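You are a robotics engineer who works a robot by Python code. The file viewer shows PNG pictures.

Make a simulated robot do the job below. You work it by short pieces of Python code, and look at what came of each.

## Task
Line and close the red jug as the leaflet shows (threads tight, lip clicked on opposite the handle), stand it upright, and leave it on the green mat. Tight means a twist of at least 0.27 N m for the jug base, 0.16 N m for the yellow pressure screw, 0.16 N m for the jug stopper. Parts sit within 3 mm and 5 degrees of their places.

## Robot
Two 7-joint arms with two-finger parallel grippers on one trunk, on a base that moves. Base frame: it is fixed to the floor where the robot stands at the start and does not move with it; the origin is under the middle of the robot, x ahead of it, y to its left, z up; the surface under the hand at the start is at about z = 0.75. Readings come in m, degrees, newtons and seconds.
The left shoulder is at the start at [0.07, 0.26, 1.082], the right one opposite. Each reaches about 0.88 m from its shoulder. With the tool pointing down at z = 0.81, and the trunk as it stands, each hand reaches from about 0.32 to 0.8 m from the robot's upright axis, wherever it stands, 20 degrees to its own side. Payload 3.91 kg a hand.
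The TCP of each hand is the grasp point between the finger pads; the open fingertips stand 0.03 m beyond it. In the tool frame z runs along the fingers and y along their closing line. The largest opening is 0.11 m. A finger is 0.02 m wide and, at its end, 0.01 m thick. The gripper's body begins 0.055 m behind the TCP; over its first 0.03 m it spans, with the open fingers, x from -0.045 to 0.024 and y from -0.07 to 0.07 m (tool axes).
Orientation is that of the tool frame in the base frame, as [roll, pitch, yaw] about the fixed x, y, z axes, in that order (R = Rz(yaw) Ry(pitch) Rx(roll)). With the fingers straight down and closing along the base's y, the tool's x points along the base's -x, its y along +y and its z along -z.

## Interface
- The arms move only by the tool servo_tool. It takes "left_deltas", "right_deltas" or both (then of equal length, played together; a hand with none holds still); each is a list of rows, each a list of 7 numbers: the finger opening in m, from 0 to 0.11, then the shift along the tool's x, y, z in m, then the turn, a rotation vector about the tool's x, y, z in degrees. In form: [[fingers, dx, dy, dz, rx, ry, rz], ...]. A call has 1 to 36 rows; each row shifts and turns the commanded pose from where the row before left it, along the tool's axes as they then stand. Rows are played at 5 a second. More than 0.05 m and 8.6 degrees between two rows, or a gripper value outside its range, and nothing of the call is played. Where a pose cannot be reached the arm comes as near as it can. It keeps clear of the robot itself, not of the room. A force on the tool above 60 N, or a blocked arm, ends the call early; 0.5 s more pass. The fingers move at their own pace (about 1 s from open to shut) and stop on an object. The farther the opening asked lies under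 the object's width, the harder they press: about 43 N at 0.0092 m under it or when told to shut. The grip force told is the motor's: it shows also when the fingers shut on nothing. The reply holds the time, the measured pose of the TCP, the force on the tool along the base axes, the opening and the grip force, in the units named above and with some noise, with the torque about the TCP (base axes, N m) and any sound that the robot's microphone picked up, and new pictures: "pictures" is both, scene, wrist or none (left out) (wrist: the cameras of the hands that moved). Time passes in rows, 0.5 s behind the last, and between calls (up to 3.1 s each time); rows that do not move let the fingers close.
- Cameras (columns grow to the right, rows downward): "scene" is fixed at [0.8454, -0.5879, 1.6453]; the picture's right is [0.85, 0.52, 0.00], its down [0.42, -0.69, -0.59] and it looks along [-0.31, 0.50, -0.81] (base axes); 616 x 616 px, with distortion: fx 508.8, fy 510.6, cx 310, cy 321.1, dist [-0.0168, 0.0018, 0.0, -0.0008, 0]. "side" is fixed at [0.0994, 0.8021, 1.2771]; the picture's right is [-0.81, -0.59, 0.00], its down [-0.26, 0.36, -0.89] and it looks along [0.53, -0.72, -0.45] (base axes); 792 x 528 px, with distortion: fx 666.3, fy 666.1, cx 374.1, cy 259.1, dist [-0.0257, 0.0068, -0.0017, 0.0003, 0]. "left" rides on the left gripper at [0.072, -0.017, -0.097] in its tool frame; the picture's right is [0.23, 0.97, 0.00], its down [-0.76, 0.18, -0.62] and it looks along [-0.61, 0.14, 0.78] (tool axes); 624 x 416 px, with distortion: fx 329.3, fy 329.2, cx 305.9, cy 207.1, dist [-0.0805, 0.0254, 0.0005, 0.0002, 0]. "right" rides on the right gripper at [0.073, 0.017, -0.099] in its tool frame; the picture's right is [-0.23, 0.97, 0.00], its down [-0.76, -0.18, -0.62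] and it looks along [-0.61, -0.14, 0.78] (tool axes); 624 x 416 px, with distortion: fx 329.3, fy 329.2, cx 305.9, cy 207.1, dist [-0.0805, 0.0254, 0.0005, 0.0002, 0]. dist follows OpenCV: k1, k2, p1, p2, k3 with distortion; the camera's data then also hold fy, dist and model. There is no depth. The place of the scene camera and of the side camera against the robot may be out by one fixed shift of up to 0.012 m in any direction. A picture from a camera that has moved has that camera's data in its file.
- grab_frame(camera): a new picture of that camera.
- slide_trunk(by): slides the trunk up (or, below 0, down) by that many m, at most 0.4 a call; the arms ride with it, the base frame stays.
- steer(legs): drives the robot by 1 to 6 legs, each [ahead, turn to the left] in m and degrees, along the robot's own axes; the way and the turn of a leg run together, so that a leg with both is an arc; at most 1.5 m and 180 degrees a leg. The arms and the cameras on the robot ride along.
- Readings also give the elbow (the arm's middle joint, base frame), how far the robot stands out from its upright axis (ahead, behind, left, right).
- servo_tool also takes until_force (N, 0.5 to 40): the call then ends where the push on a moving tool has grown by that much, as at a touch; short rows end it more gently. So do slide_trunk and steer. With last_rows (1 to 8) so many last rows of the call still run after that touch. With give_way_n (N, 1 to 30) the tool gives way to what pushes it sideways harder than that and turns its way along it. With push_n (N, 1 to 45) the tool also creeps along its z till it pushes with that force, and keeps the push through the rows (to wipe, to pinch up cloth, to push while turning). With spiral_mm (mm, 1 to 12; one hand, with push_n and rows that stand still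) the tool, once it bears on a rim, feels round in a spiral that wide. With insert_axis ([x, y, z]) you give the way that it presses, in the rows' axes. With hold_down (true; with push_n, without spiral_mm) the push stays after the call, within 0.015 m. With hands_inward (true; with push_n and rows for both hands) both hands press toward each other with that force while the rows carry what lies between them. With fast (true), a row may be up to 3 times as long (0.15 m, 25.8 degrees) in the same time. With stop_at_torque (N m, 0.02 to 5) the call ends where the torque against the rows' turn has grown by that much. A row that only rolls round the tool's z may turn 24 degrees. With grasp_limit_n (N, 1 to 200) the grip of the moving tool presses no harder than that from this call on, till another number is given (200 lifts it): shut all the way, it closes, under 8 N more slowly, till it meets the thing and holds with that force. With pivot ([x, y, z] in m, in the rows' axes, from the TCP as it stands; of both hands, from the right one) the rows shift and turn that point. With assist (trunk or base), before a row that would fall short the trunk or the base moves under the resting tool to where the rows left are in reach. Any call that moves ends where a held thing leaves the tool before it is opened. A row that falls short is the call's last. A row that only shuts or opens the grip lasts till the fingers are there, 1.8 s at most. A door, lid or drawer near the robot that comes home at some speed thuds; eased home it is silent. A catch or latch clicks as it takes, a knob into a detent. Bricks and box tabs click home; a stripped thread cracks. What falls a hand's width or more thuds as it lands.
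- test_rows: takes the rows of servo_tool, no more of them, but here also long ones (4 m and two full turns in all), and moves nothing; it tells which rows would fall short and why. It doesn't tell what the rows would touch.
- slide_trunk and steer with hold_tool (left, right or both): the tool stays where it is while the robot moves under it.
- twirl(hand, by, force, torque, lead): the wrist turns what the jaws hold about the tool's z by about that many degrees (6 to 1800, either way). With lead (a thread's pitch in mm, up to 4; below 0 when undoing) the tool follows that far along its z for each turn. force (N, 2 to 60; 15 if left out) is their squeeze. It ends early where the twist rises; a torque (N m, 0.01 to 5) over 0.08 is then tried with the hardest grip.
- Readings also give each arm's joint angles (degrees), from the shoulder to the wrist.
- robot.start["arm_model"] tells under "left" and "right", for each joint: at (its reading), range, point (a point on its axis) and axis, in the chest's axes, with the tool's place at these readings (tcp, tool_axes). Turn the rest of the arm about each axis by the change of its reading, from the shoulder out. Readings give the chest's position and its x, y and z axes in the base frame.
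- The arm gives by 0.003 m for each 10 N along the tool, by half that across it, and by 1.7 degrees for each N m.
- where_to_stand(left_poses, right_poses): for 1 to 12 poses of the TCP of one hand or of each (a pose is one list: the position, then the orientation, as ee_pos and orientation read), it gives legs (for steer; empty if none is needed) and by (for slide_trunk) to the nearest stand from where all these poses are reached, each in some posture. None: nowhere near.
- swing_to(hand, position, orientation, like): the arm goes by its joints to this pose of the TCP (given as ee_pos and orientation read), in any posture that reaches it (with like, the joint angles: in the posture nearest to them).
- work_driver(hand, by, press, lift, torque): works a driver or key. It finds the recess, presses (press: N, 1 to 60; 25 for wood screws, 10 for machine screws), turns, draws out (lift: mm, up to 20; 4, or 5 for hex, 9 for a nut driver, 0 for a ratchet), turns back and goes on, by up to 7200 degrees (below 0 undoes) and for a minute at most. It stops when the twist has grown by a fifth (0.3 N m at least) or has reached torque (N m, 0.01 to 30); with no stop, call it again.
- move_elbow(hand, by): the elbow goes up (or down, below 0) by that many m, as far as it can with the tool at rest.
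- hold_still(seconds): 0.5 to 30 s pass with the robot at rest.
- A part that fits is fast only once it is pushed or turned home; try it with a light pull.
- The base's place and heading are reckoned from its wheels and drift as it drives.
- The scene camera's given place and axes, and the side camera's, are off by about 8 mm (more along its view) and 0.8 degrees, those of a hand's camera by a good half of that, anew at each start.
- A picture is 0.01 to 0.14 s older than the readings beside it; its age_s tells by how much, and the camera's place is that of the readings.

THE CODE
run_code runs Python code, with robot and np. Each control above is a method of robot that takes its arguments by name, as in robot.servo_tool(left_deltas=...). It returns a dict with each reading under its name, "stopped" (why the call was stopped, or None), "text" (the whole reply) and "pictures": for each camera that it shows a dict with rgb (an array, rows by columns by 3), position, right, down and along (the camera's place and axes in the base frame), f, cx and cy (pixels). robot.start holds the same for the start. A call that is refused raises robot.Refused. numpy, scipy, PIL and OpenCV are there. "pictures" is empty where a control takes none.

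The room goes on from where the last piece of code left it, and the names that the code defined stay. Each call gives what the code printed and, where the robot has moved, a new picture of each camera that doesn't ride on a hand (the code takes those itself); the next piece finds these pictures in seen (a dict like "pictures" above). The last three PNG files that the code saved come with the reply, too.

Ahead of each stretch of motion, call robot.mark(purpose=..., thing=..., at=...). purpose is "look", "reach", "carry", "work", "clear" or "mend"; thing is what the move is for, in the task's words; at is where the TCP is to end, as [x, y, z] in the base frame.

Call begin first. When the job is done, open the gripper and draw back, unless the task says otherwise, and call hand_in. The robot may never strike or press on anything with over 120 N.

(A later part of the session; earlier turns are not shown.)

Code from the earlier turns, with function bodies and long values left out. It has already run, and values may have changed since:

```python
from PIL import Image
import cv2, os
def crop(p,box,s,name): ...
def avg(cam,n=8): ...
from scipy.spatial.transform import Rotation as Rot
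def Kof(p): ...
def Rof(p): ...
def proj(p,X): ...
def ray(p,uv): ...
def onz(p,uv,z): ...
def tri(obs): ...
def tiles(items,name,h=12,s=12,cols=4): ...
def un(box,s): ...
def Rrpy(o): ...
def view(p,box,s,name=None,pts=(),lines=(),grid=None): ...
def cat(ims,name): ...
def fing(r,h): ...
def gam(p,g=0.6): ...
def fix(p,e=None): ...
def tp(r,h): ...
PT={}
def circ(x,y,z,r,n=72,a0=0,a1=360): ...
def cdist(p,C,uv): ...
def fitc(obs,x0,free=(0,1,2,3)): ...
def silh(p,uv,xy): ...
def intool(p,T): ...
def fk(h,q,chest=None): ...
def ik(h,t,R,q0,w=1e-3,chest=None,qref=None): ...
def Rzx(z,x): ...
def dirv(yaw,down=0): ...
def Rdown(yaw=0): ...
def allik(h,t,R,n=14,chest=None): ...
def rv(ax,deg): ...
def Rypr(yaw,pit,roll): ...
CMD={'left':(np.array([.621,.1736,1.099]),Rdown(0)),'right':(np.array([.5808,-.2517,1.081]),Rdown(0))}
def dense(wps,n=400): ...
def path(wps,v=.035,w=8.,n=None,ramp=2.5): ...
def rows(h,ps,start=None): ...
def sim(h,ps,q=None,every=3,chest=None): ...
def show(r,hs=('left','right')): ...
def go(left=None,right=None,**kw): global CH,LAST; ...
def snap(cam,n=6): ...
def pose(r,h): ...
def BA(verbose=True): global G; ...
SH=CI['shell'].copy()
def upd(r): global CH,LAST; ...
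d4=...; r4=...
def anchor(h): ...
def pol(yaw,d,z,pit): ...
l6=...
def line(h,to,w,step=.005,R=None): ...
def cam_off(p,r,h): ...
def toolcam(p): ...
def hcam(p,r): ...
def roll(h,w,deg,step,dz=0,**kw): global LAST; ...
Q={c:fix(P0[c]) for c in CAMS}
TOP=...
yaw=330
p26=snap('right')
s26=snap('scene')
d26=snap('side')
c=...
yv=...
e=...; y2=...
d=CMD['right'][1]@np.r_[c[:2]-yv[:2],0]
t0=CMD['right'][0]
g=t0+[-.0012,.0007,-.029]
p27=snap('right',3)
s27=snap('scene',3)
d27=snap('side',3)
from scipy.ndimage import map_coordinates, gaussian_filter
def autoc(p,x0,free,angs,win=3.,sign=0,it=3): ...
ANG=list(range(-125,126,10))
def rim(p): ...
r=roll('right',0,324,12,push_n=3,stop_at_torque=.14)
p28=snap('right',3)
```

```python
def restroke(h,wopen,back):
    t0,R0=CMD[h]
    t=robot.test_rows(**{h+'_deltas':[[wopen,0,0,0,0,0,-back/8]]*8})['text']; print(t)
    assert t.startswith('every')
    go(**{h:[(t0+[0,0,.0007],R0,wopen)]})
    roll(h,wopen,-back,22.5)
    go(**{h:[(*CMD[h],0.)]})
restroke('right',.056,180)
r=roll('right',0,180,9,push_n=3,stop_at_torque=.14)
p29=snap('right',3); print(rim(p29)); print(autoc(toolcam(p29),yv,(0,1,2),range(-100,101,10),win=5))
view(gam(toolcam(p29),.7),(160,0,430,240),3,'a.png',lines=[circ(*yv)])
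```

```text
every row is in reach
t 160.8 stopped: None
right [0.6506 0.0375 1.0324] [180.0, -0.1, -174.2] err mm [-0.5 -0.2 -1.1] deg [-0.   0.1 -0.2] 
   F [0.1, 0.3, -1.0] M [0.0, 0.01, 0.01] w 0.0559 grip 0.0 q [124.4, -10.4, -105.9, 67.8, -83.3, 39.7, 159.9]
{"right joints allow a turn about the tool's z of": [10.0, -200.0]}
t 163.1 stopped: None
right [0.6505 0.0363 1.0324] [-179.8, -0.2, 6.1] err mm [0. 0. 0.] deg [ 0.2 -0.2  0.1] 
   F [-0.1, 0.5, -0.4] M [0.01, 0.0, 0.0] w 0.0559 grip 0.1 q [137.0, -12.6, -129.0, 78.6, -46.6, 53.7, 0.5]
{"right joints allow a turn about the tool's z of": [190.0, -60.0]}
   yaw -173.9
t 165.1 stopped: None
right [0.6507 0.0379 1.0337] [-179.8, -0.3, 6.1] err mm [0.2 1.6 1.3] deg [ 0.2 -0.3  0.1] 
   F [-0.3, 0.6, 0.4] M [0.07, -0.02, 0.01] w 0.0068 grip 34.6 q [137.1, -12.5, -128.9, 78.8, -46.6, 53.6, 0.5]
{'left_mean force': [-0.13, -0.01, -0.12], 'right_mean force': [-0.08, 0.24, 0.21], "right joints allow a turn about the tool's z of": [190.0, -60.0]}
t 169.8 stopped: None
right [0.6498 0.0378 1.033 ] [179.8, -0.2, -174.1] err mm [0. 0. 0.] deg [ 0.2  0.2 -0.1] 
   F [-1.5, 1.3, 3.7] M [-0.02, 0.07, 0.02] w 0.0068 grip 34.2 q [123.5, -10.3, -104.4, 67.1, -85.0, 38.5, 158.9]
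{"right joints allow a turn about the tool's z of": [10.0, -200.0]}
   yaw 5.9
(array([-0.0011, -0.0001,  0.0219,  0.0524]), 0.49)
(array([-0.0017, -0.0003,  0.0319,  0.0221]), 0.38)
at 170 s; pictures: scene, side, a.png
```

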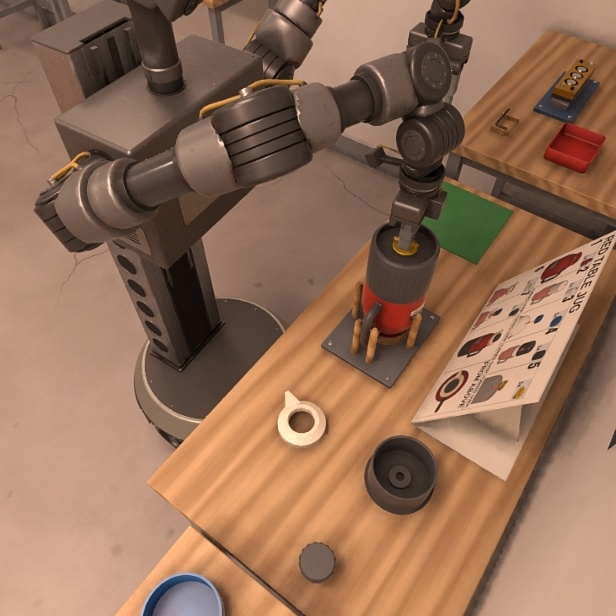

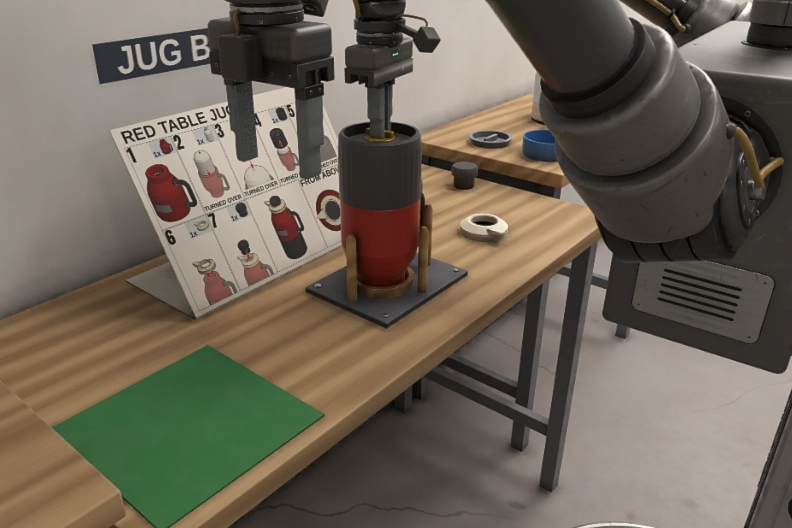

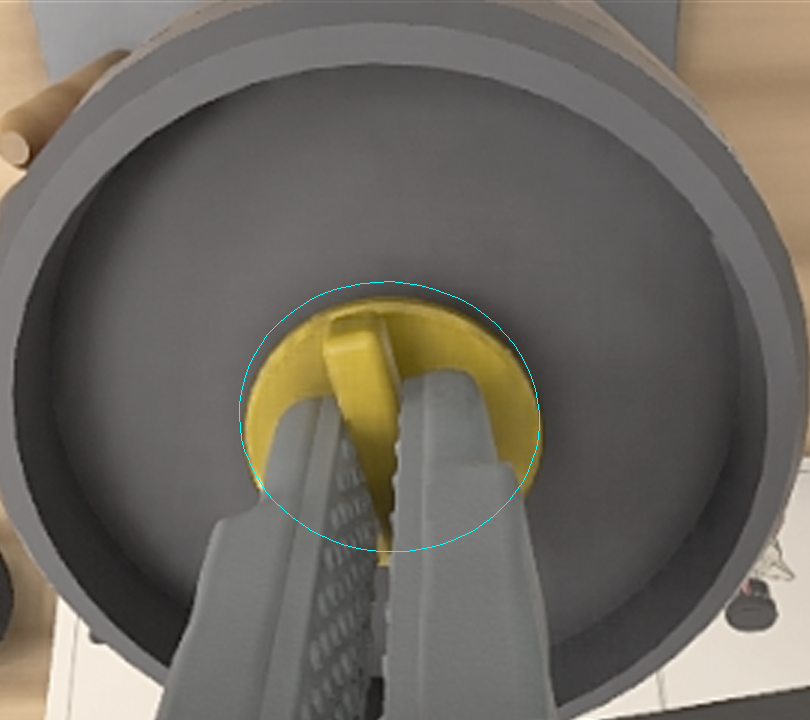

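```python
restroke('right',.056,180)
r=roll('right',0,180,6,push_n=3,stop_at_torque=.14)
p30=snap('right',3); print(rim(p30)); print(autoc(toolcam(p30),yv,(0,1,2),range(-100,101,10),win=5))
view(gam(toolcam(p30),.7),(160,0,430,240),3,'a.png',lines=[circ(*yv)])
```

```text
every row is in reach
t 170.7 stopped: None
right [0.6508 0.0381 1.032 ] [179.8, -0.2, -173.9] err mm [ 1.   0.3 -1.7] deg [0.2 0.2 0.1] 
   F [-0.2, -0.2, 0.1] M [-0.03, -0.01, -0.01] w 0.056 grip 0.1 q [123.5, -10.3, -104.6, 67.2, -84.7, 38.5, 158.8]
{"right joints allow a turn about the tool's z of": [10.0, -200.0]}
t 172.8 stopped: None
right [0.652  0.0379 1.0332] [-179.9, -0.1, 6.4] err mm [0. 0. 0.] deg [ 0.1 -0.1  0.4] 
   F [-1.1, 0.1, -0.6] M [0.03, 0.0, 0.02] w 0.056 grip 0.0 q [137.2, -12.9, -129.6, 78.5, -45.7, 54.3, 0.6]
{"right joints allow a turn about the tool's z of": [190.0, -60.0]}
   yaw -173.6
t 175.0 stopped: None
right [0.6519 0.0377 1.0329] [-179.9, 0.0, 5.9] err mm [-0.1 -0.2 -0.3] deg [ 0.1  0.  -0.1] 
   F [-0.1, 0.8, 0.1] M [0.0, 0.05, -0.01] w 0.007 grip 39.0 q [137.1, -12.7, -129.5, 78.6, -45.8, 54.2, 1.0]
{'left_mean force': [0.07, -0.09, 0.02], 'right_mean force': [-0.11, 0.38, 0.22], "right joints allow a turn about the tool's z of": [190.0, -60.0]}
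t 181.4 stopped: None
right [0.65   0.0376 1.0315] [179.9, 0.1, -174.2] err mm [0. 0. 0.] deg [ 0.1 -0.1 -0.2] 
   F [-1.3, 1.0, 3.2] M [0.01, 0.02, 0.01] w 0.007 grip 38.4 q [123.4, -10.1, -104.1, 67.6, -84.9, 37.9, 159.4]
{"right joints allow a turn about the tool's z of": [10.0, -200.0]}
   yaw 5.8
(array([-0.001 , -0.0001,  0.0209,  0.0524]), 0.53)
(array([-0.0017, -0.0003,  0.032 ,  0.0221]), 0.33)
at 181 s; pictures: scene, side, a.png
```

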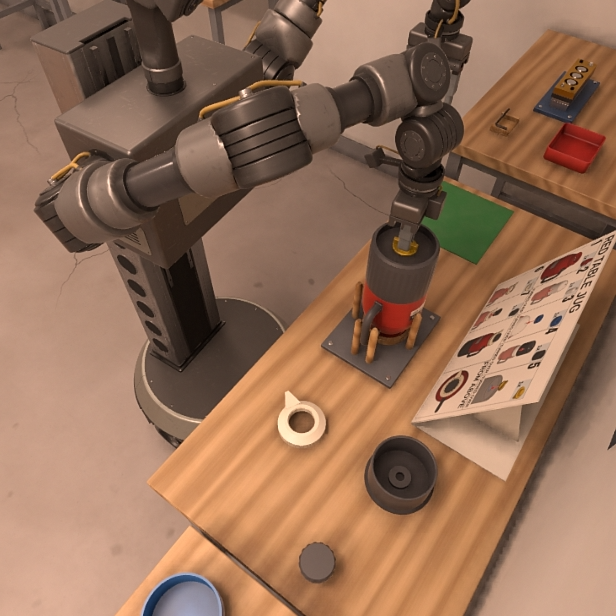

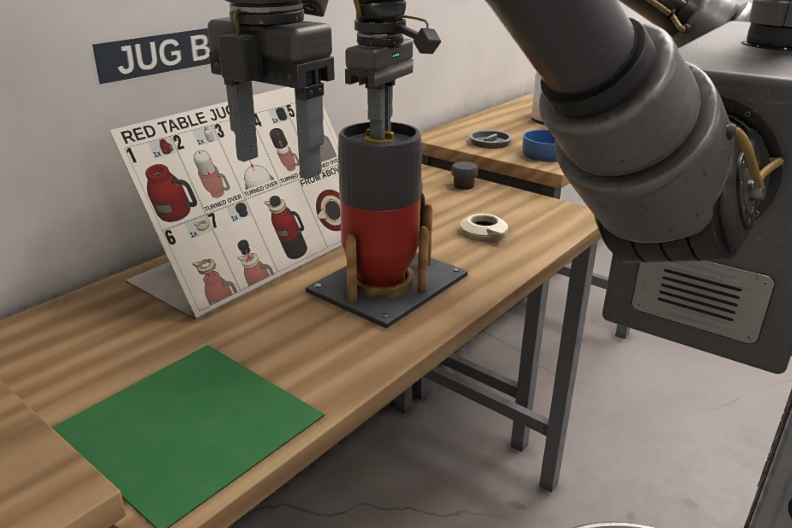

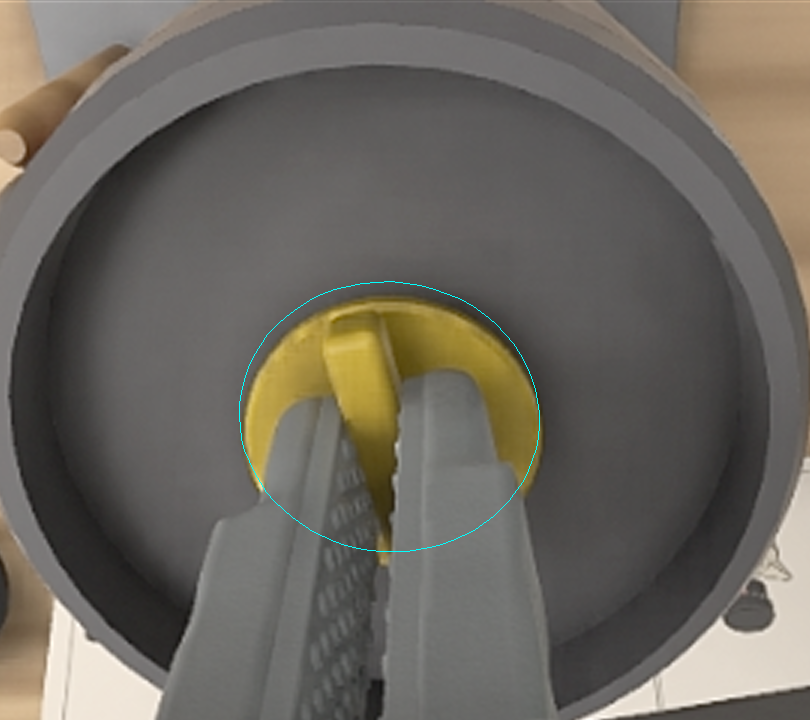

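```python
restroke('right',.056,180)
r=roll('right',0,180,5,push_n=3,stop_at_torque=.14)
p31=snap('right',3); print(rim(p31)); print(autoc(toolcam(p31),yv,(0,1,2),range(-100,101,10),win=5))
view(gam(toolcam(p31),.7),(160,0,430,240),3,'a.png',lines=[circ(*yv)])
```

```text
every row is in reach
t 182.2 stopped: None
right [0.6503 0.0378 1.0319] [179.8, 0.0, -174.2] err mm [ 0.3  0.2 -0.3] deg [ 0.2  0.  -0.2] 
   F [-0.1, 0.5, -0.4] M [0.0, -0.03, -0.01] w 0.0558 grip 0.0 q [123.4, -10.2, -104.3, 67.5, -84.8, 38.0, 159.5]
{"right joints allow a turn about the tool's z of": [10.0, -200.0]}
t 184.3 stopped: None
right [0.6507 0.0386 1.0306] [-179.8, 0.0, 6.2] err mm [0. 0. 0.] deg [0.2 0.  0.2] 
   F [-0.5, 0.2, 0.1] M [-0.02, 0.01, 0.01] w 0.0558 grip 0.1 q [137.0, -12.8, -129.4, 78.8, -45.9, 53.9, 0.9]
{"right joints allow a turn about the tool's z of": [190.0, -60.0]}
   yaw -173.8
t 186.5 stopped: None
right [0.6512 0.0384 1.031 ] [-179.7, 0.1, 6.2] err mm [ 0.5 -0.2  0.4] deg [0.3 0.1 0.2] 
   F [0.5, 0.8, -0.4] M [-0.04, -0.03, -0.03] w 0.0068 grip 36.6 q [136.9, -12.8, -129.4, 78.6, -45.9, 54.0, 0.8]
{'left_mean force': [-0.06, 0.09, 0.25], 'right_mean force': [-0.16, 0.63, -0.05], "right joints allow a turn about the tool's z of": [190.0, -60.0]}
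t 194.1 stopped: None
right [0.6507 0.0388 1.03  ] [179.8, -0.2, -173.9] err mm [0. 0. 0.] deg [0.2 0.2 0.1] 
   F [-1.7, 0.6, 2.8] M [0.01, 0.07, 0.05] w 0.0068 grip 36.8 q [123.2, -10.4, -104.3, 67.1, -84.9, 38.0, 158.9]
{"right joints allow a turn about the tool's z of": [10.0, -200.0]}
   yaw 6.1
(array([-0.0009, -0.0001,  0.0199,  0.0524]), 0.36)
(array([-0.0016, -0.0003,  0.032 ,  0.0221]), 0.35)
at 194 s; pictures: scene, side, a.png
```

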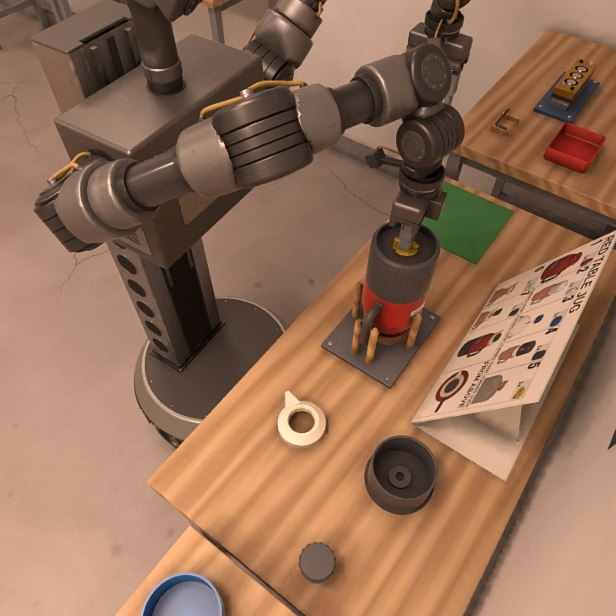

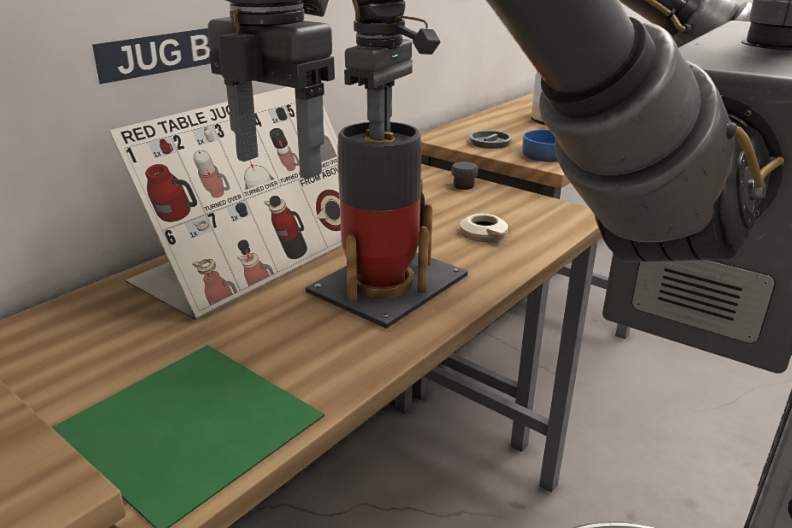

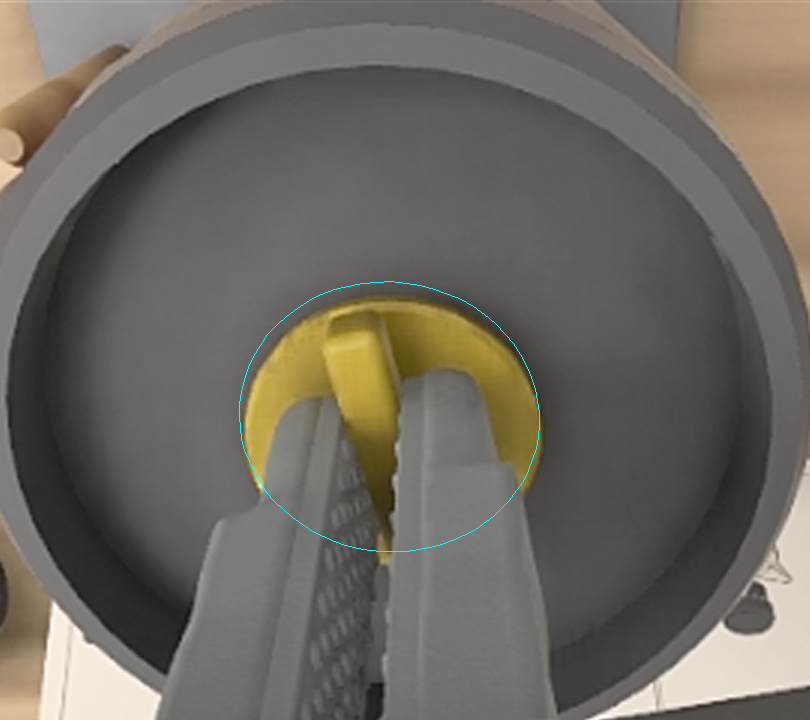

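```python
restroke('right',.056,180)
r=roll('right',0,144,4,push_n=3,stop_at_torque=.14)
p32=snap('right',3); print(rim(p32)); print(autoc(toolcam(p32),yv,(0,1,2),range(-100,101,10),win=5))
view(gam(toolcam(p32),.7),(160,0,430,240),3,'a.png',lines=[circ(*yv)])
```

```text
every row is in reach
t 194.8 stopped: None
right [0.652  0.0373 1.0302] [179.7, 0.2, -174.2] err mm [ 1.3 -1.5 -0.5] deg [ 0.3 -0.2 -0.2] 
   F [0.1, -0.3, 0.2] M [0.01, 0.0, 0.04] w 0.0557 grip 0.0 q [123.1, -9.9, -104.0, 68.0, -84.5, 37.4, 159.8]
{"right joints allow a turn about the tool's z of": [10.0, -200.0]}
t 197.0 stopped: None
right [0.6523 0.0378 1.0302] [-179.8, -0.1, 6.1] err mm [0. 0. 0.] deg [ 0.2 -0.1  0.1] 
   F [0.8, -0.3, 0.0] M [0.0, 0.01, -0.02] w 0.0557 grip 0.1 q [136.7, -12.6, -129.1, 78.8, -46.4, 53.4, 0.6]
{"right joints allow a turn about the tool's z of": [190.0, -60.0]}
   yaw -173.9
t 199.2 stopped: None
right [0.6505 0.0379 1.0308] [-179.9, -0.1, 6.1] err mm [-1.8  0.1  0.6] deg [ 0.1 -0.1  0.1] 
   F [0.1, 1.5, 0.8] M [-0.05, -0.03, 0.0] w 0.0067 grip 37.3 q [136.7, -12.7, -129.1, 78.7, -46.4, 53.6, 0.6]
{'left_mean force': [-0.12, 0.0, -0.05], 'right_mean force': [0.09, 0.41, 0.4], "right joints allow a turn about the tool's z of": [190.0, -60.0]}
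t 206.9 stopped: None
right [0.6489 0.0377 1.0298] [-180.0, -0.2, -138.0] err mm [0. 0. 0.] deg [-0.1  0.1  0. ] 
   F [-1.5, 1.1, 3.0] M [0.1, -0.01, 0.04] w 0.0067 grip 36.6 q [123.1, -10.2, -104.2, 67.6, -84.9, 37.7, 123.4]
{"right joints allow a turn about the tool's z of": [40.0, -200.0]}
   yaw 42.0
(array([-0.0008, -0.    ,  0.0191,  0.0524]), 0.39)
(array([-0.0016, -0.0003,  0.032 ,  0.0221]), 0.33)
at 207 s; pictures: scene, side, a.png
```

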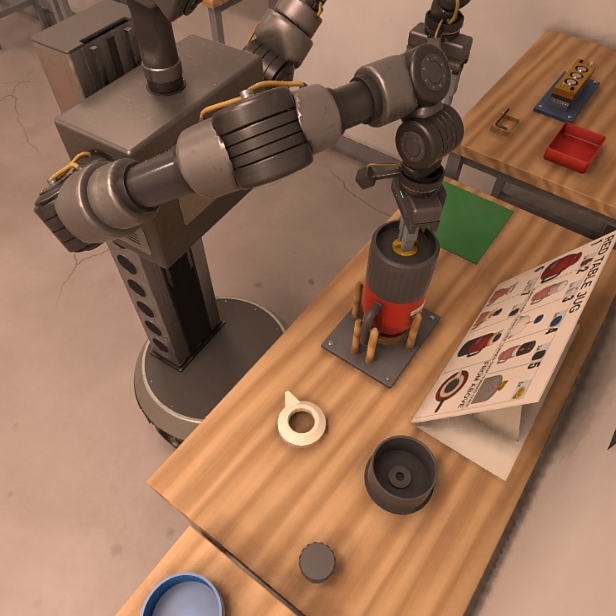

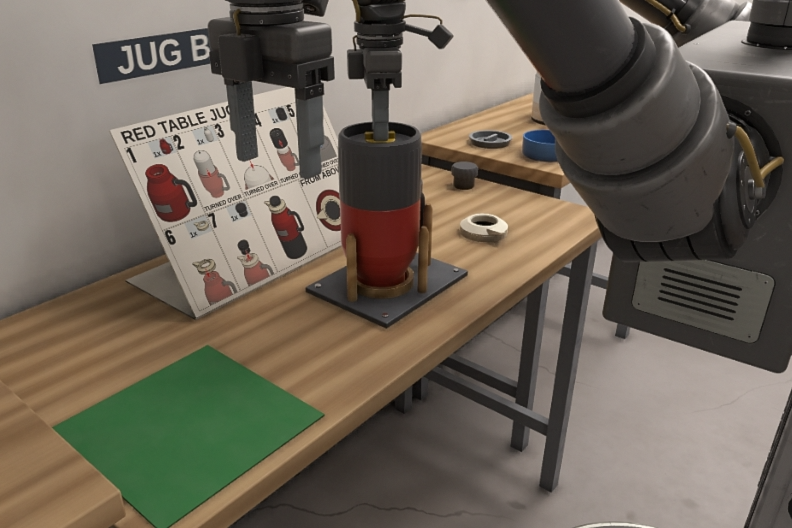

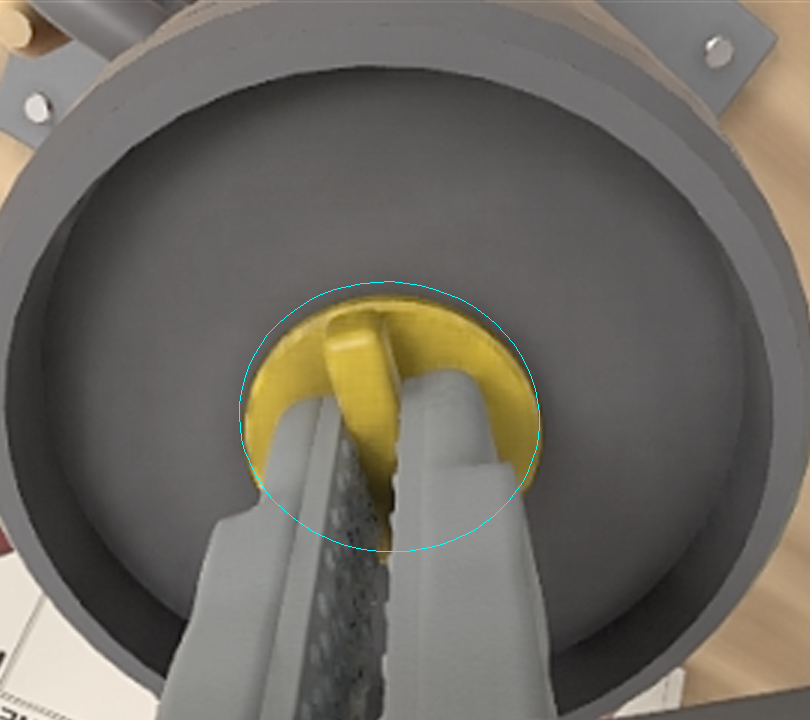

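```python
r=roll('right',0,36,4,push_n=3,stop_at_torque=.14)
if not r['stopped'] and r['right_moment'][2]<.12:
    restroke('right',.056,180)
    r=roll('right',0,144,4,push_n=3,stop_at_torque=.14)
p33=snap('right',3); print(rim(p33)); print(autoc(toolcam(p33),yv,(0,1,2),range(-100,101,10),win=5))
view(gam(toolcam(p33),.7),(160,0,430,240),3,'a.png',lines=[circ(*yv)])
```

```text
t 209.0 stopped: None
right [0.6491 0.0379 1.0296] [179.9, -0.2, -173.8] err mm [0. 0. 0.] deg [0.1 0.2 0.2] 
   F [-1.3, 0.5, 3.0] M [-0.02, -0.02, 0.01] w 0.0067 grip 37.2 q [123.0, -10.2, -104.2, 67.4, -84.9, 37.8, 159.0]
{"right joints allow a turn about the tool's z of": [10.0, -200.0]}
   yaw 6.2
every row is in reach
t 210.0 stopped: None
right [0.6506 0.0378 1.0283] [-180.0, 0.1, -173.9] err mm [ 1.5 -0.1 -2. ] deg [ 0.  -0.1  0.1] 
   F [-0.2, 1.3, -0.2] M [-0.01, 0.0, -0.01] w 0.0556 grip 0.1 q [123.0, -10.1, -104.2, 67.7, -84.7, 37.6, 159.3]
{"right joints allow a turn about the tool's z of": [10.0, -200.0]}
t 212.1 stopped: None
right [0.6506 0.0379 1.0301] [180.0, 0.1, 6.1] err mm [0. 0. 0.] deg [-0.   0.1  0.1] 
   F [0.2, 0.0, -0.2] M [-0.05, -0.03, 0.01] w 0.0556 grip 0.0 q [136.9, -12.8, -129.6, 79.0, -45.6, 53.7, 1.1]
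{"right joints allow a turn about the tool's z of": [190.0, -60.0]}
   yaw -173.9
t 214.3 stopped: None
right [0.6511 0.0382 1.0301] [-179.9, 0.1, 6.0] err mm [0.5 0.3 0. ] deg [ 0.1  0.1 -0. ] 
   F [-0.1, 0.6, 0.3] M [-0.01, -0.03, 0.01] w 0.007 grip 35.7 q [136.8, -12.9, -129.6, 78.8, -45.7, 53.8, 1.2]
{'left_mean force': [-0.07, 0.08, -0.04], 'right_mean force': [-0.13, 0.24, 0.18], "right joints allow a turn about the tool's z of": [190.0, -60.0]}
t 216.1 stopped: stopped in row 6 (right hand): the torque grew by the amount asked; the commanded pose is now the measured one
right [0.6509 0.038  1.03  ] [-179.9, 0.1, -13.5] err mm [0. 0. 0.] deg [ 0.1  0.1 -0. ] 
   F [-0.1, 0.0, 0.3] M [0.0, 0.06, -0.1] w 0.007 grip 34.8 q [134.9, -12.1, -125.7, 77.5, -52.5, 52.1, 16.8]
{"right joints allow a turn about the tool's z of": [170.0, -80.0], 'stopped in row 6 (right hand)': 'the torque grew by the amount asked; the commanded pose is now the measured one'}
   yaw 166.5
(array([-0.0006, -0.0001,  0.0187,  0.0524]), 0.27)
(array([-0.0013, -0.0003,  0.0319,  0.0221]), 0.31)
at 216 s; pictures: scene, side, a.png
```

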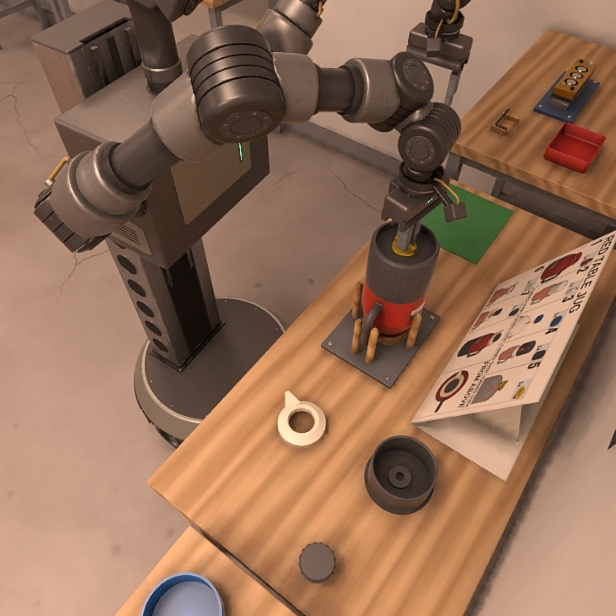

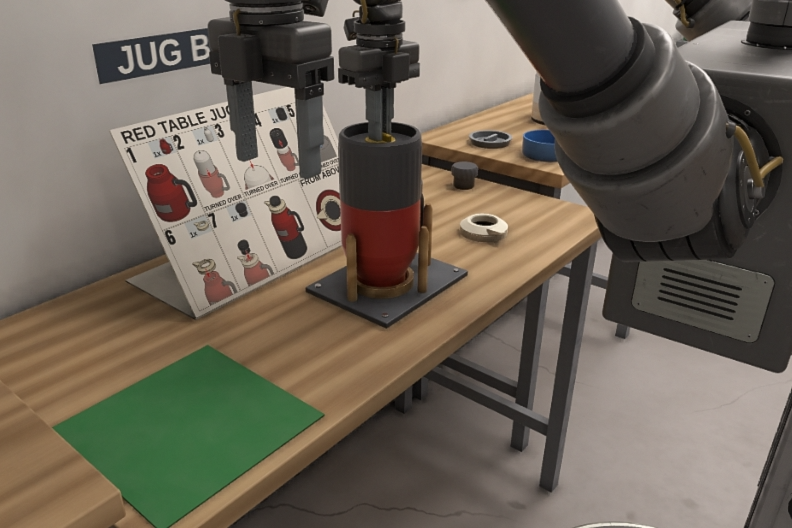

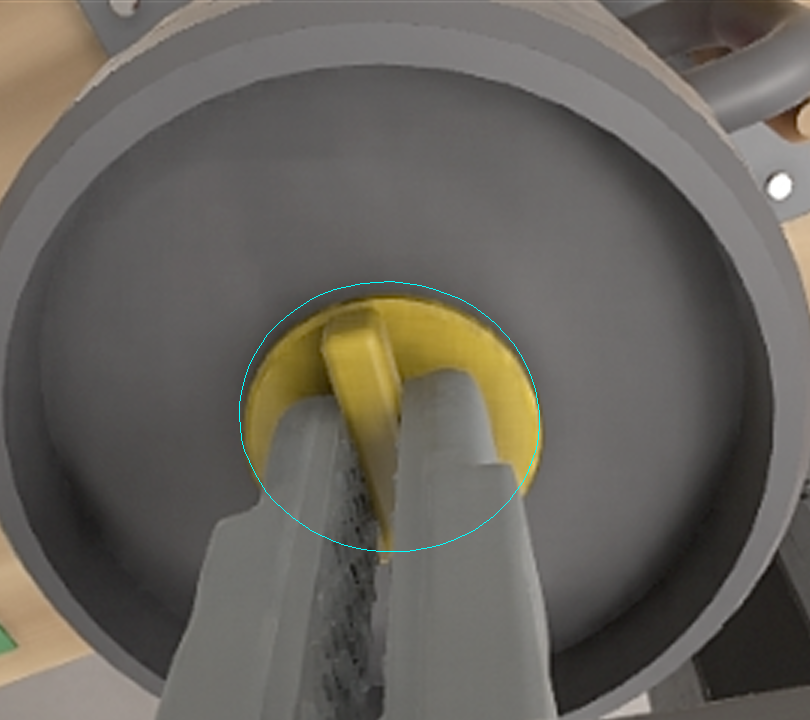

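```python
r=roll('right',0,2.4,.8)
for i in range(6):
    m=r['right_moment'][2]
    if m>=.225: break
    d=float(np.clip((.25-m)/.11,.6,2)); r=roll('right',0,d,d)
```

```text
t 217.0 stopped: None
right [0.6508 0.0381 1.03  ] [179.9, 0.1, -15.5] err mm [0. 0. 0.] deg [-0.1  0.1  0.4] 
   F [-0.2, -1.2, 0.7] M [0.01, 0.02, 0.2] w 0.007 grip 35.2 q [134.7, -12.1, -125.4, 77.3, -53.2, 52.0, 18.3]
{"right joints allow a turn about the tool's z of": [170.0, -80.0]}
   yaw 164.5
t 217.4 stopped: None
right [0.6508 0.0381 1.03  ] [-179.9, 0.1, -16.0] err mm [0. 0. 0.] deg [0.1 0.1 0.5] 
   F [0.2, -1.2, 1.0] M [0.0, -0.03, 0.18] w 0.007 grip 34.9 q [134.6, -12.1, -125.3, 77.3, -53.5, 51.9, 18.8]
{"right joints allow a turn about the tool's z of": [170.0, -80.0]}
   yaw 164.0
t 217.8 stopped: None
right [0.6508 0.0381 1.03  ] [-179.9, -0.1, -16.8] err mm [0. 0. 0.] deg [ 0.1 -0.1  0.3] 
   F [0.4, -1.1, 0.7] M [0.02, 0.03, 0.17] w 0.007 grip 35.7 q [134.5, -12.1, -125.2, 77.2, -53.7, 51.9, 19.3]
{"right joints allow a turn about the tool's z of": [170.0, -80.0]}
   yaw 163.2
t 218.2 stopped: None
right [0.6508 0.0381 1.03  ] [-180.0, 0.1, -17.4] err mm [0. 0. 0.] deg [0.  0.1 0.5] 
   F [0.0, 0.0, 0.4] M [0.03, -0.02, 0.19] w 0.007 grip 35.0 q [134.5, -12.1, -125.0, 77.2, -53.9, 51.8, 19.9]
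{"right joints allow a turn about the tool's z of": [160.0, -80.0]}
   yaw 162.6
t 218.6 stopped: None
right [0.6508 0.0381 1.03  ] [179.9, 0.0, -18.0] err mm [0. 0. 0.] deg [-0.1  0.   0.5] 
   F [0.2, -0.9, 0.9] M [0.0, -0.02, 0.22] w 0.007 grip 35.5 q [134.4, -12.0, -124.9, 77.1, -54.1, 51.8, 20.4]
{"right joints allow a turn about the tool's z of": [160.0, -80.0]}
   yaw 162.0
t 219.0 stopped: None
right [0.6506 0.038  1.03  ] [179.9, 0.1, -18.7] err mm [0. 0. 0.] deg [-0.1  0.1  0.4] 
   F [0.9, 0.0, 1.2] M [-0.06, -0.08, 0.22] w 0.007 grip 35.2 q [134.4, -11.9, -124.7, 77.3, -54.3, 51.6, 21.0]
{"right joints allow a turn about the tool's z of": [160.0, -80.0]}
   yaw 161.3
t 219.4 stopped: None
right [0.6508 0.038  1.03  ] [180.0, 0.1, -19.3] err mm [0. 0. 0.] deg [0.  0.1 0.4] 
   F [0.6, -1.4, 0.0] M [-0.03, 0.02, 0.22] w 0.007 grip 35.8 q [134.3, -11.9, -124.6, 77.1, -54.5, 51.6, 21.4]
{"right joints allow a turn about the tool's z of": [160.0, -80.0]}
   yaw 160.7
at 219 s; pictures: scene, side
```

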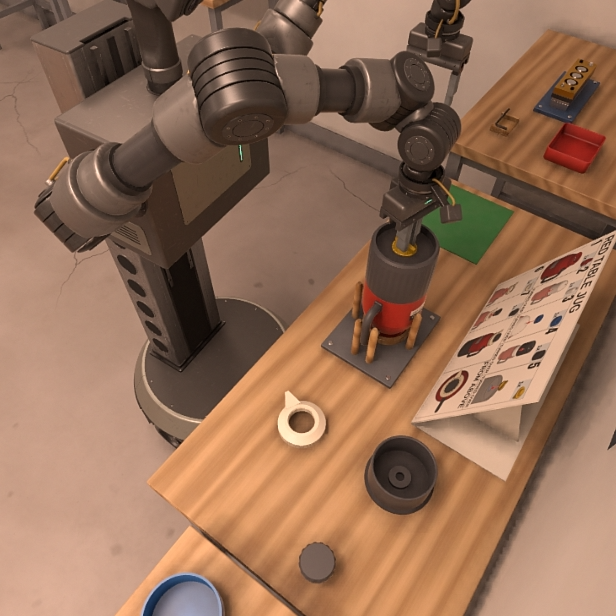

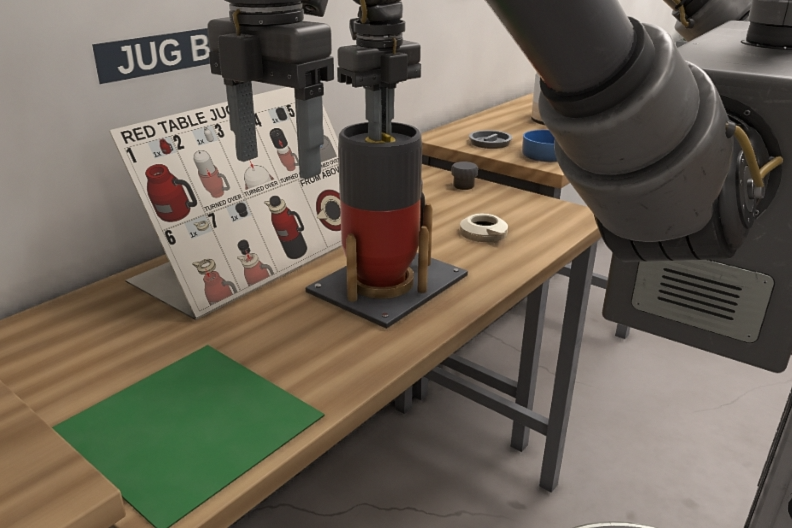

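```python
def onplane(p,uv,c,az):
    n=dirv(az+90); d=ray(p,uv); t=((np.r_[c[:2],0]-p['position'])@n)/(d@n); X=p['position']+d*t[:,None]
    return np.c_[(X-np.r_[c[:2],0])@dirv(az),X[:,2]]
cr=[(563,75.5),(550,76),(540,77),(530,77.3),(520,75.8),(512,73.5),(500,67.5),(488,59.5)]
cs=[(377.8,306.8),(373.5,311),(370,315.5),(367.8,320),(366,327),(364.8,335),(364,341)]
for az in (-94,-94.5,-95,-95.5):
    print(az,onplane(Q['right'],cr,SH,az).T,'\n',onplane(Q['scene'],cs,SH,az).T)
for nm,o in [('A',[(Q['right'],(516,53)),(Q['scene'],(357.5,320)),(Q['side'],(428,204.5))]),('B',[(Q['right'],(508.8,91)),(Q['scene'],(374.5,328.8)),(Q['left'],(58,43))]),('root',[(Q['right'],(570,77)),(Q['scene'],(378.3,303.3))])]:
    X=tri(o)[0]; print(nm,X,np.linalg.norm(X[:2]-SH[:2]),np.degrees(np.arctan2(*(X[:2]-SH[:2])[::-1])))
# size of the hand camera's housing, from the hand-over picture
T=pose(r4,'right'); q=intool(fix(d4),T)
view(gam(fix(d4),.7),(400,70,570,205),6,'a.png',grid=10)
# leaflet picture of the shell, flattened
ll,lr=PT['leaf_l'],PT['leaf_r']; tl=PT['leaf_tl']
U,V=np.meshgrid(np.linspace(0,1,1400),np.linspace(1,0,1000)); X=ll+U[...,None]*(lr-ll)+V[...,None]*(tl-ll)
for nm,p in(('b.png',Q['side']),('c.png',fix(l6))):
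    uv=proj(p,X.reshape(-1,3)).reshape(1000,1400,2).astype(np.float32); Image.fromarray(cv2.remap(p['rgb'],uv[...,0],uv[...,1],cv2.INTER_CUBIC)).save(nm)
```

```text
-94 [[0.0653 0.0752 0.0837 0.0914 0.097  0.1002 0.1019 0.1011]
 [0.8943 0.8916 0.891  0.8888 0.8822 0.874  0.854  0.8255]] 
 [[0.0616 0.0777 0.0898 0.0961 0.0991 0.0987 0.098 ]
 [0.8868 0.8909 0.8899 0.8829 0.8638 0.8369 0.8153]]
-94.5 [[0.0664 0.0763 0.0849 0.0927 0.0983 0.1015 0.1033 0.1024]
 [0.8957 0.8933 0.8929 0.8908 0.8844 0.8763 0.8566 0.8282]] 
 [[0.0604 0.0762 0.0881 0.0944 0.0973 0.0969 0.0962]
 [0.8851 0.8888 0.8875 0.8802 0.861  0.834  0.8124]]
-95 [[0.0675 0.0776 0.0862 0.094  0.0997 0.1029 0.1047 0.1038]
 [0.8972 0.895  0.8948 0.8929 0.8867 0.8788 0.8592 0.8311]] 
 [[0.0592 0.0748 0.0865 0.0927 0.0955 0.0952 0.0945]
 [0.8835 0.8868 0.8852 0.8777 0.8584 0.8313 0.8096]]
-95.5 [[0.0686 0.0788 0.0876 0.0954 0.1011 0.1044 0.1062 0.1053]
 [0.8987 0.8968 0.8967 0.8951 0.889  0.8812 0.8619 0.834 ]] 
 [[0.0581 0.0734 0.0849 0.091  0.0938 0.0935 0.0928]
 [0.882  0.8848 0.8829 0.8753 0.8558 0.8286 0.8069]]
A [ 0.6243 -0.0589  0.8702] 0.10031015144126453 -104.56021817502743
B [ 0.6603 -0.0606  0.8709] 0.09934824484436167 -83.73568905902037
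root [ 0.6453 -0.0242  0.899 ] 0.062439167543567105 -93.8105195429082
at 219 s; pictures: a.png, b.png, c.png
```

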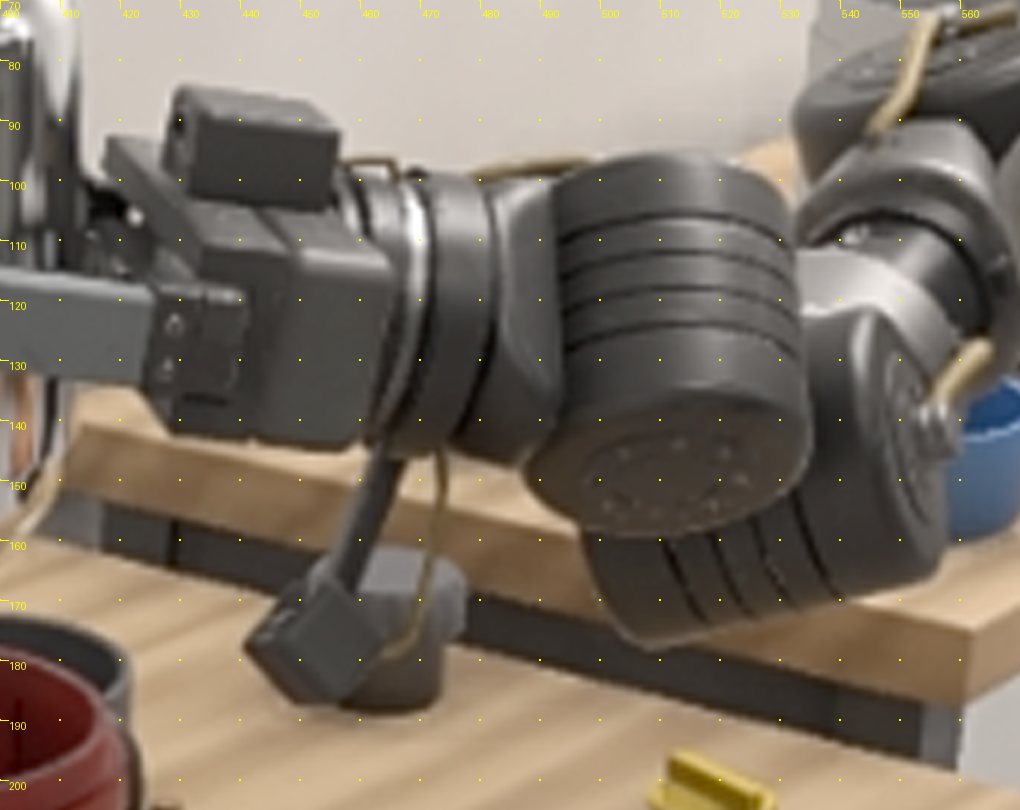

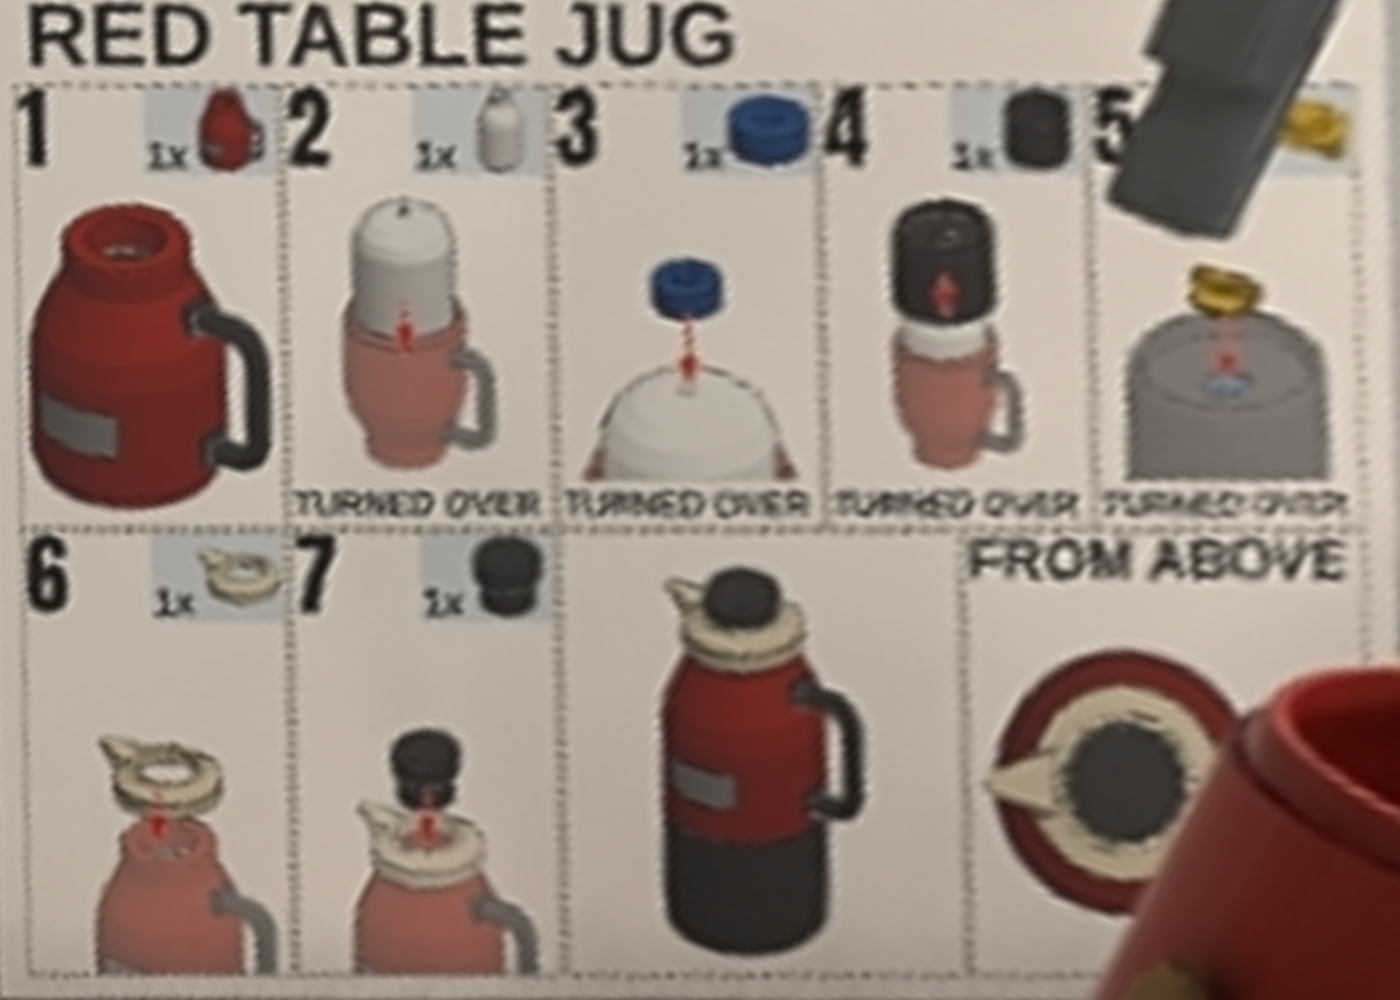

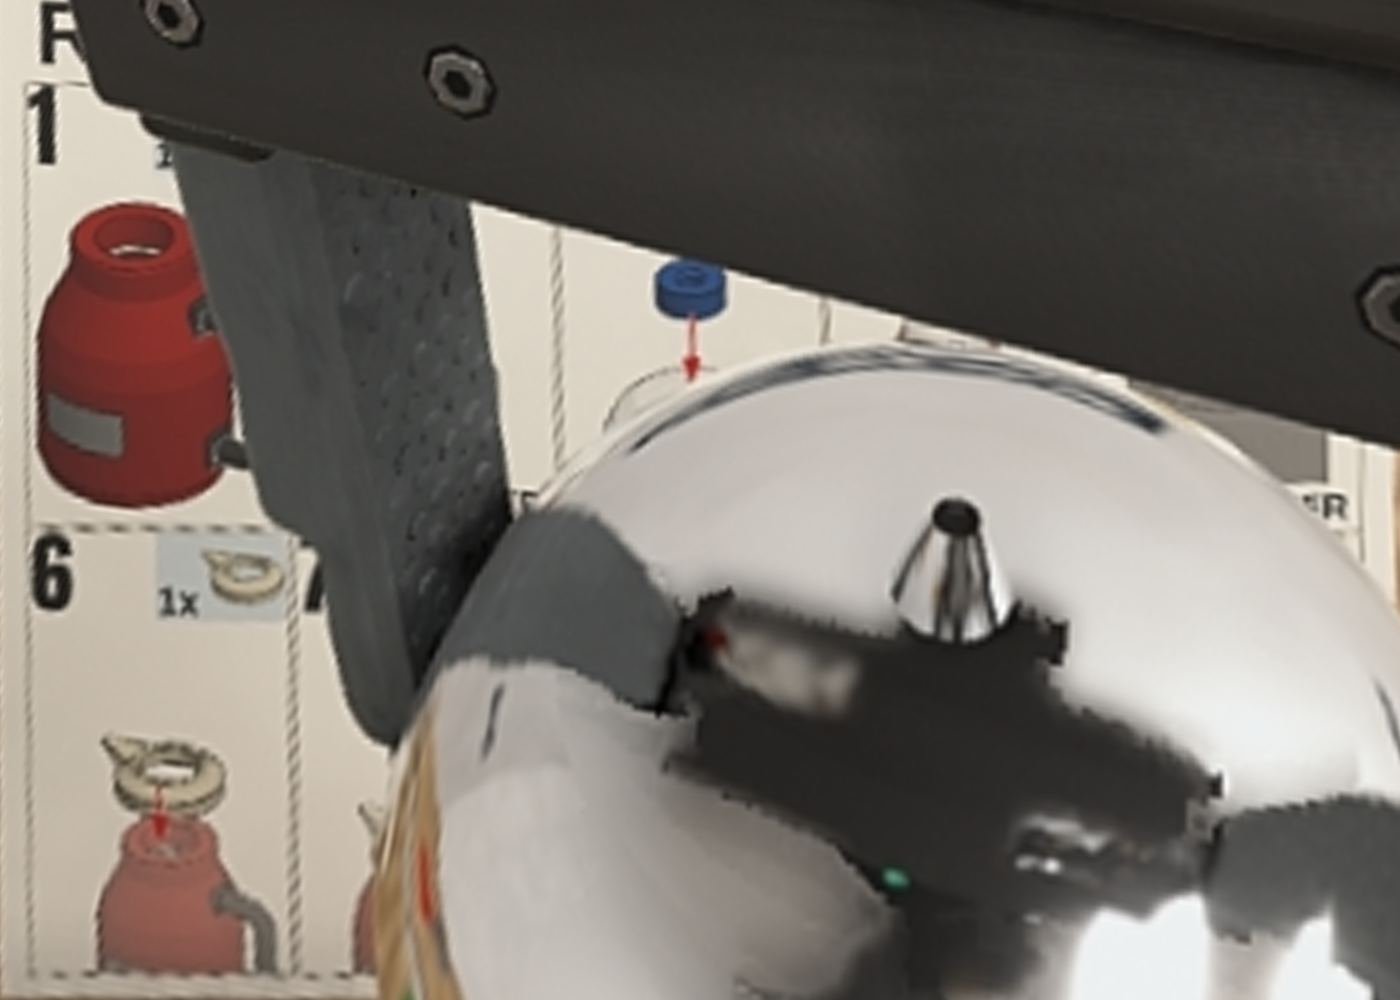

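```python
def rpy(R): return list(Rot.from_matrix(R).as_euler('xyz',degrees=True))
J=np.array([.625,.42,0])
def posesfor(psi):
    return [(J-.0955*dirv(psi)+[0,0,.877],Rypr(psi,0,-180)),(J-.16*dirv(psi)+[0,0,.89],Rypr(psi,5,-180)),(np.array([.6186,-.251,.783]),Rdown(150)),(np.array([.6186,-.251,.88]),Rdown(150)),(np.array([.771,-.444,.805]),Rdown(150)),(J+[0,0,1.03],Rdown(220)),(J+[0,0,1.11],Rdown(220))]
print(robot.where_to_stand(right_poses=[list(map(float,[*t,*rpy(R)])) for t,R in posesfor(55)])['text'])
def chest(x,y,th,dz): return (np.array([x,y,1.0815+dz]),rv([0,0,1],th))
qd=np.array([125,20,-120,90,-60,30,0.]); qh=np.array([80,20,-110,90,20,-40,-80.])
for th in (35,40,45,50):
  for fw in (0,.05,.1):
    for dz in (0,.12):
        ch=chest(.128+fw*np.cos(np.radians(th/2)),fw*np.sin(np.radians(th/2)),th,dz); o=[]
        for i,(t,R) in enumerate(posesfor(55)):
            q,e,a=ik('right',t,R,qh if i<2 else qd,w=1e-4,chest=ch); o.append(round(e+3*a))
        sh=ch[0]+ch[1]@[.07,-.26,0]
        print(th,fw,dz,o,np.linalg.norm(sh[:2]-J[:2]).round(3))
```

```text
solution.py:74: UserWarning: Gimbal lock detected. Setting third angle to zero since it is not possible to uniquely determine all angles.
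legs: [[0.0, 45.0], [0.2121, 0.0], [0.0, -15.0]]
by: 0.1
35 0 0 [0, 39, 13, 60, 0, 28, 45] 0.66
35 0 0.12 [0, 0, 0, 0, 0, 17, 22] 0.66
35 0.05 0 [27, 69, 3, 92, 0, 11, 21] 0.627
35 0.05 0.12 [0, 24, 0, 0, 0, 5, 8] 0.627
35 0.1 0 [55, 97, 36, 133, 0, 2, 7] 0.596
35 0.1 0.12 [5, 48, 0, 25, 0, 0, 0] 0.596
40 0 0 [10, 52, 0, 109, 0, 14, 35] 0.637
40 0 0.12 [0, 10, 0, 0, 0, 0, 6] 0.637
40 0.05 0 [40, 81, 6, 140, 0, 0, 10] 0.602
40 0.05 0.12 [0, 35, 0, 0, 0, 0, 0] 0.602
40 0.1 0 [69, 72, 34, 176, 0, 0, 0] 0.57
40 0.1 0.12 [17, 58, 0, 24, 0, 0, 0] 0.57
45 0 0 [23, 63, 0, 157, 0, 2, 25] 0.614
45 0 0.12 [0, 20, 0, 0, 0, 0, 0] 0.614
45 0.05 0 [53, 25, 6, 185, 0, 0, 0] 0.578
45 0.05 0.12 [4, 44, 0, 0, 0, 0, 0] 0.578
45 0.1 0 [81, 33, 28, 216, 0, 0, 0] 0.544
45 0.1 0.12 [28, 66, 0, 18, 0, 0, 0] 0.544
50 0 0 [35, 44, 0, 201, 0, 0, 15] 0.59
50 0 0.12 [0, 29, 0, 0, 0, 0, 0] 0.59
50 0.05 0 [64, 17, 1, 225, 0, 0, 0] 0.553
50 0.05 0.12 [14, 53, 0, 0, 0, 0, 0] 0.553
50 0.1 0 [92, 59, 18, 246, 0, 0, 0] 0.517
50 0.1 0.12 [36, 73, 0, 8, 0, 0, 0] 0.517
at 219 s; pictures: scene, side
```

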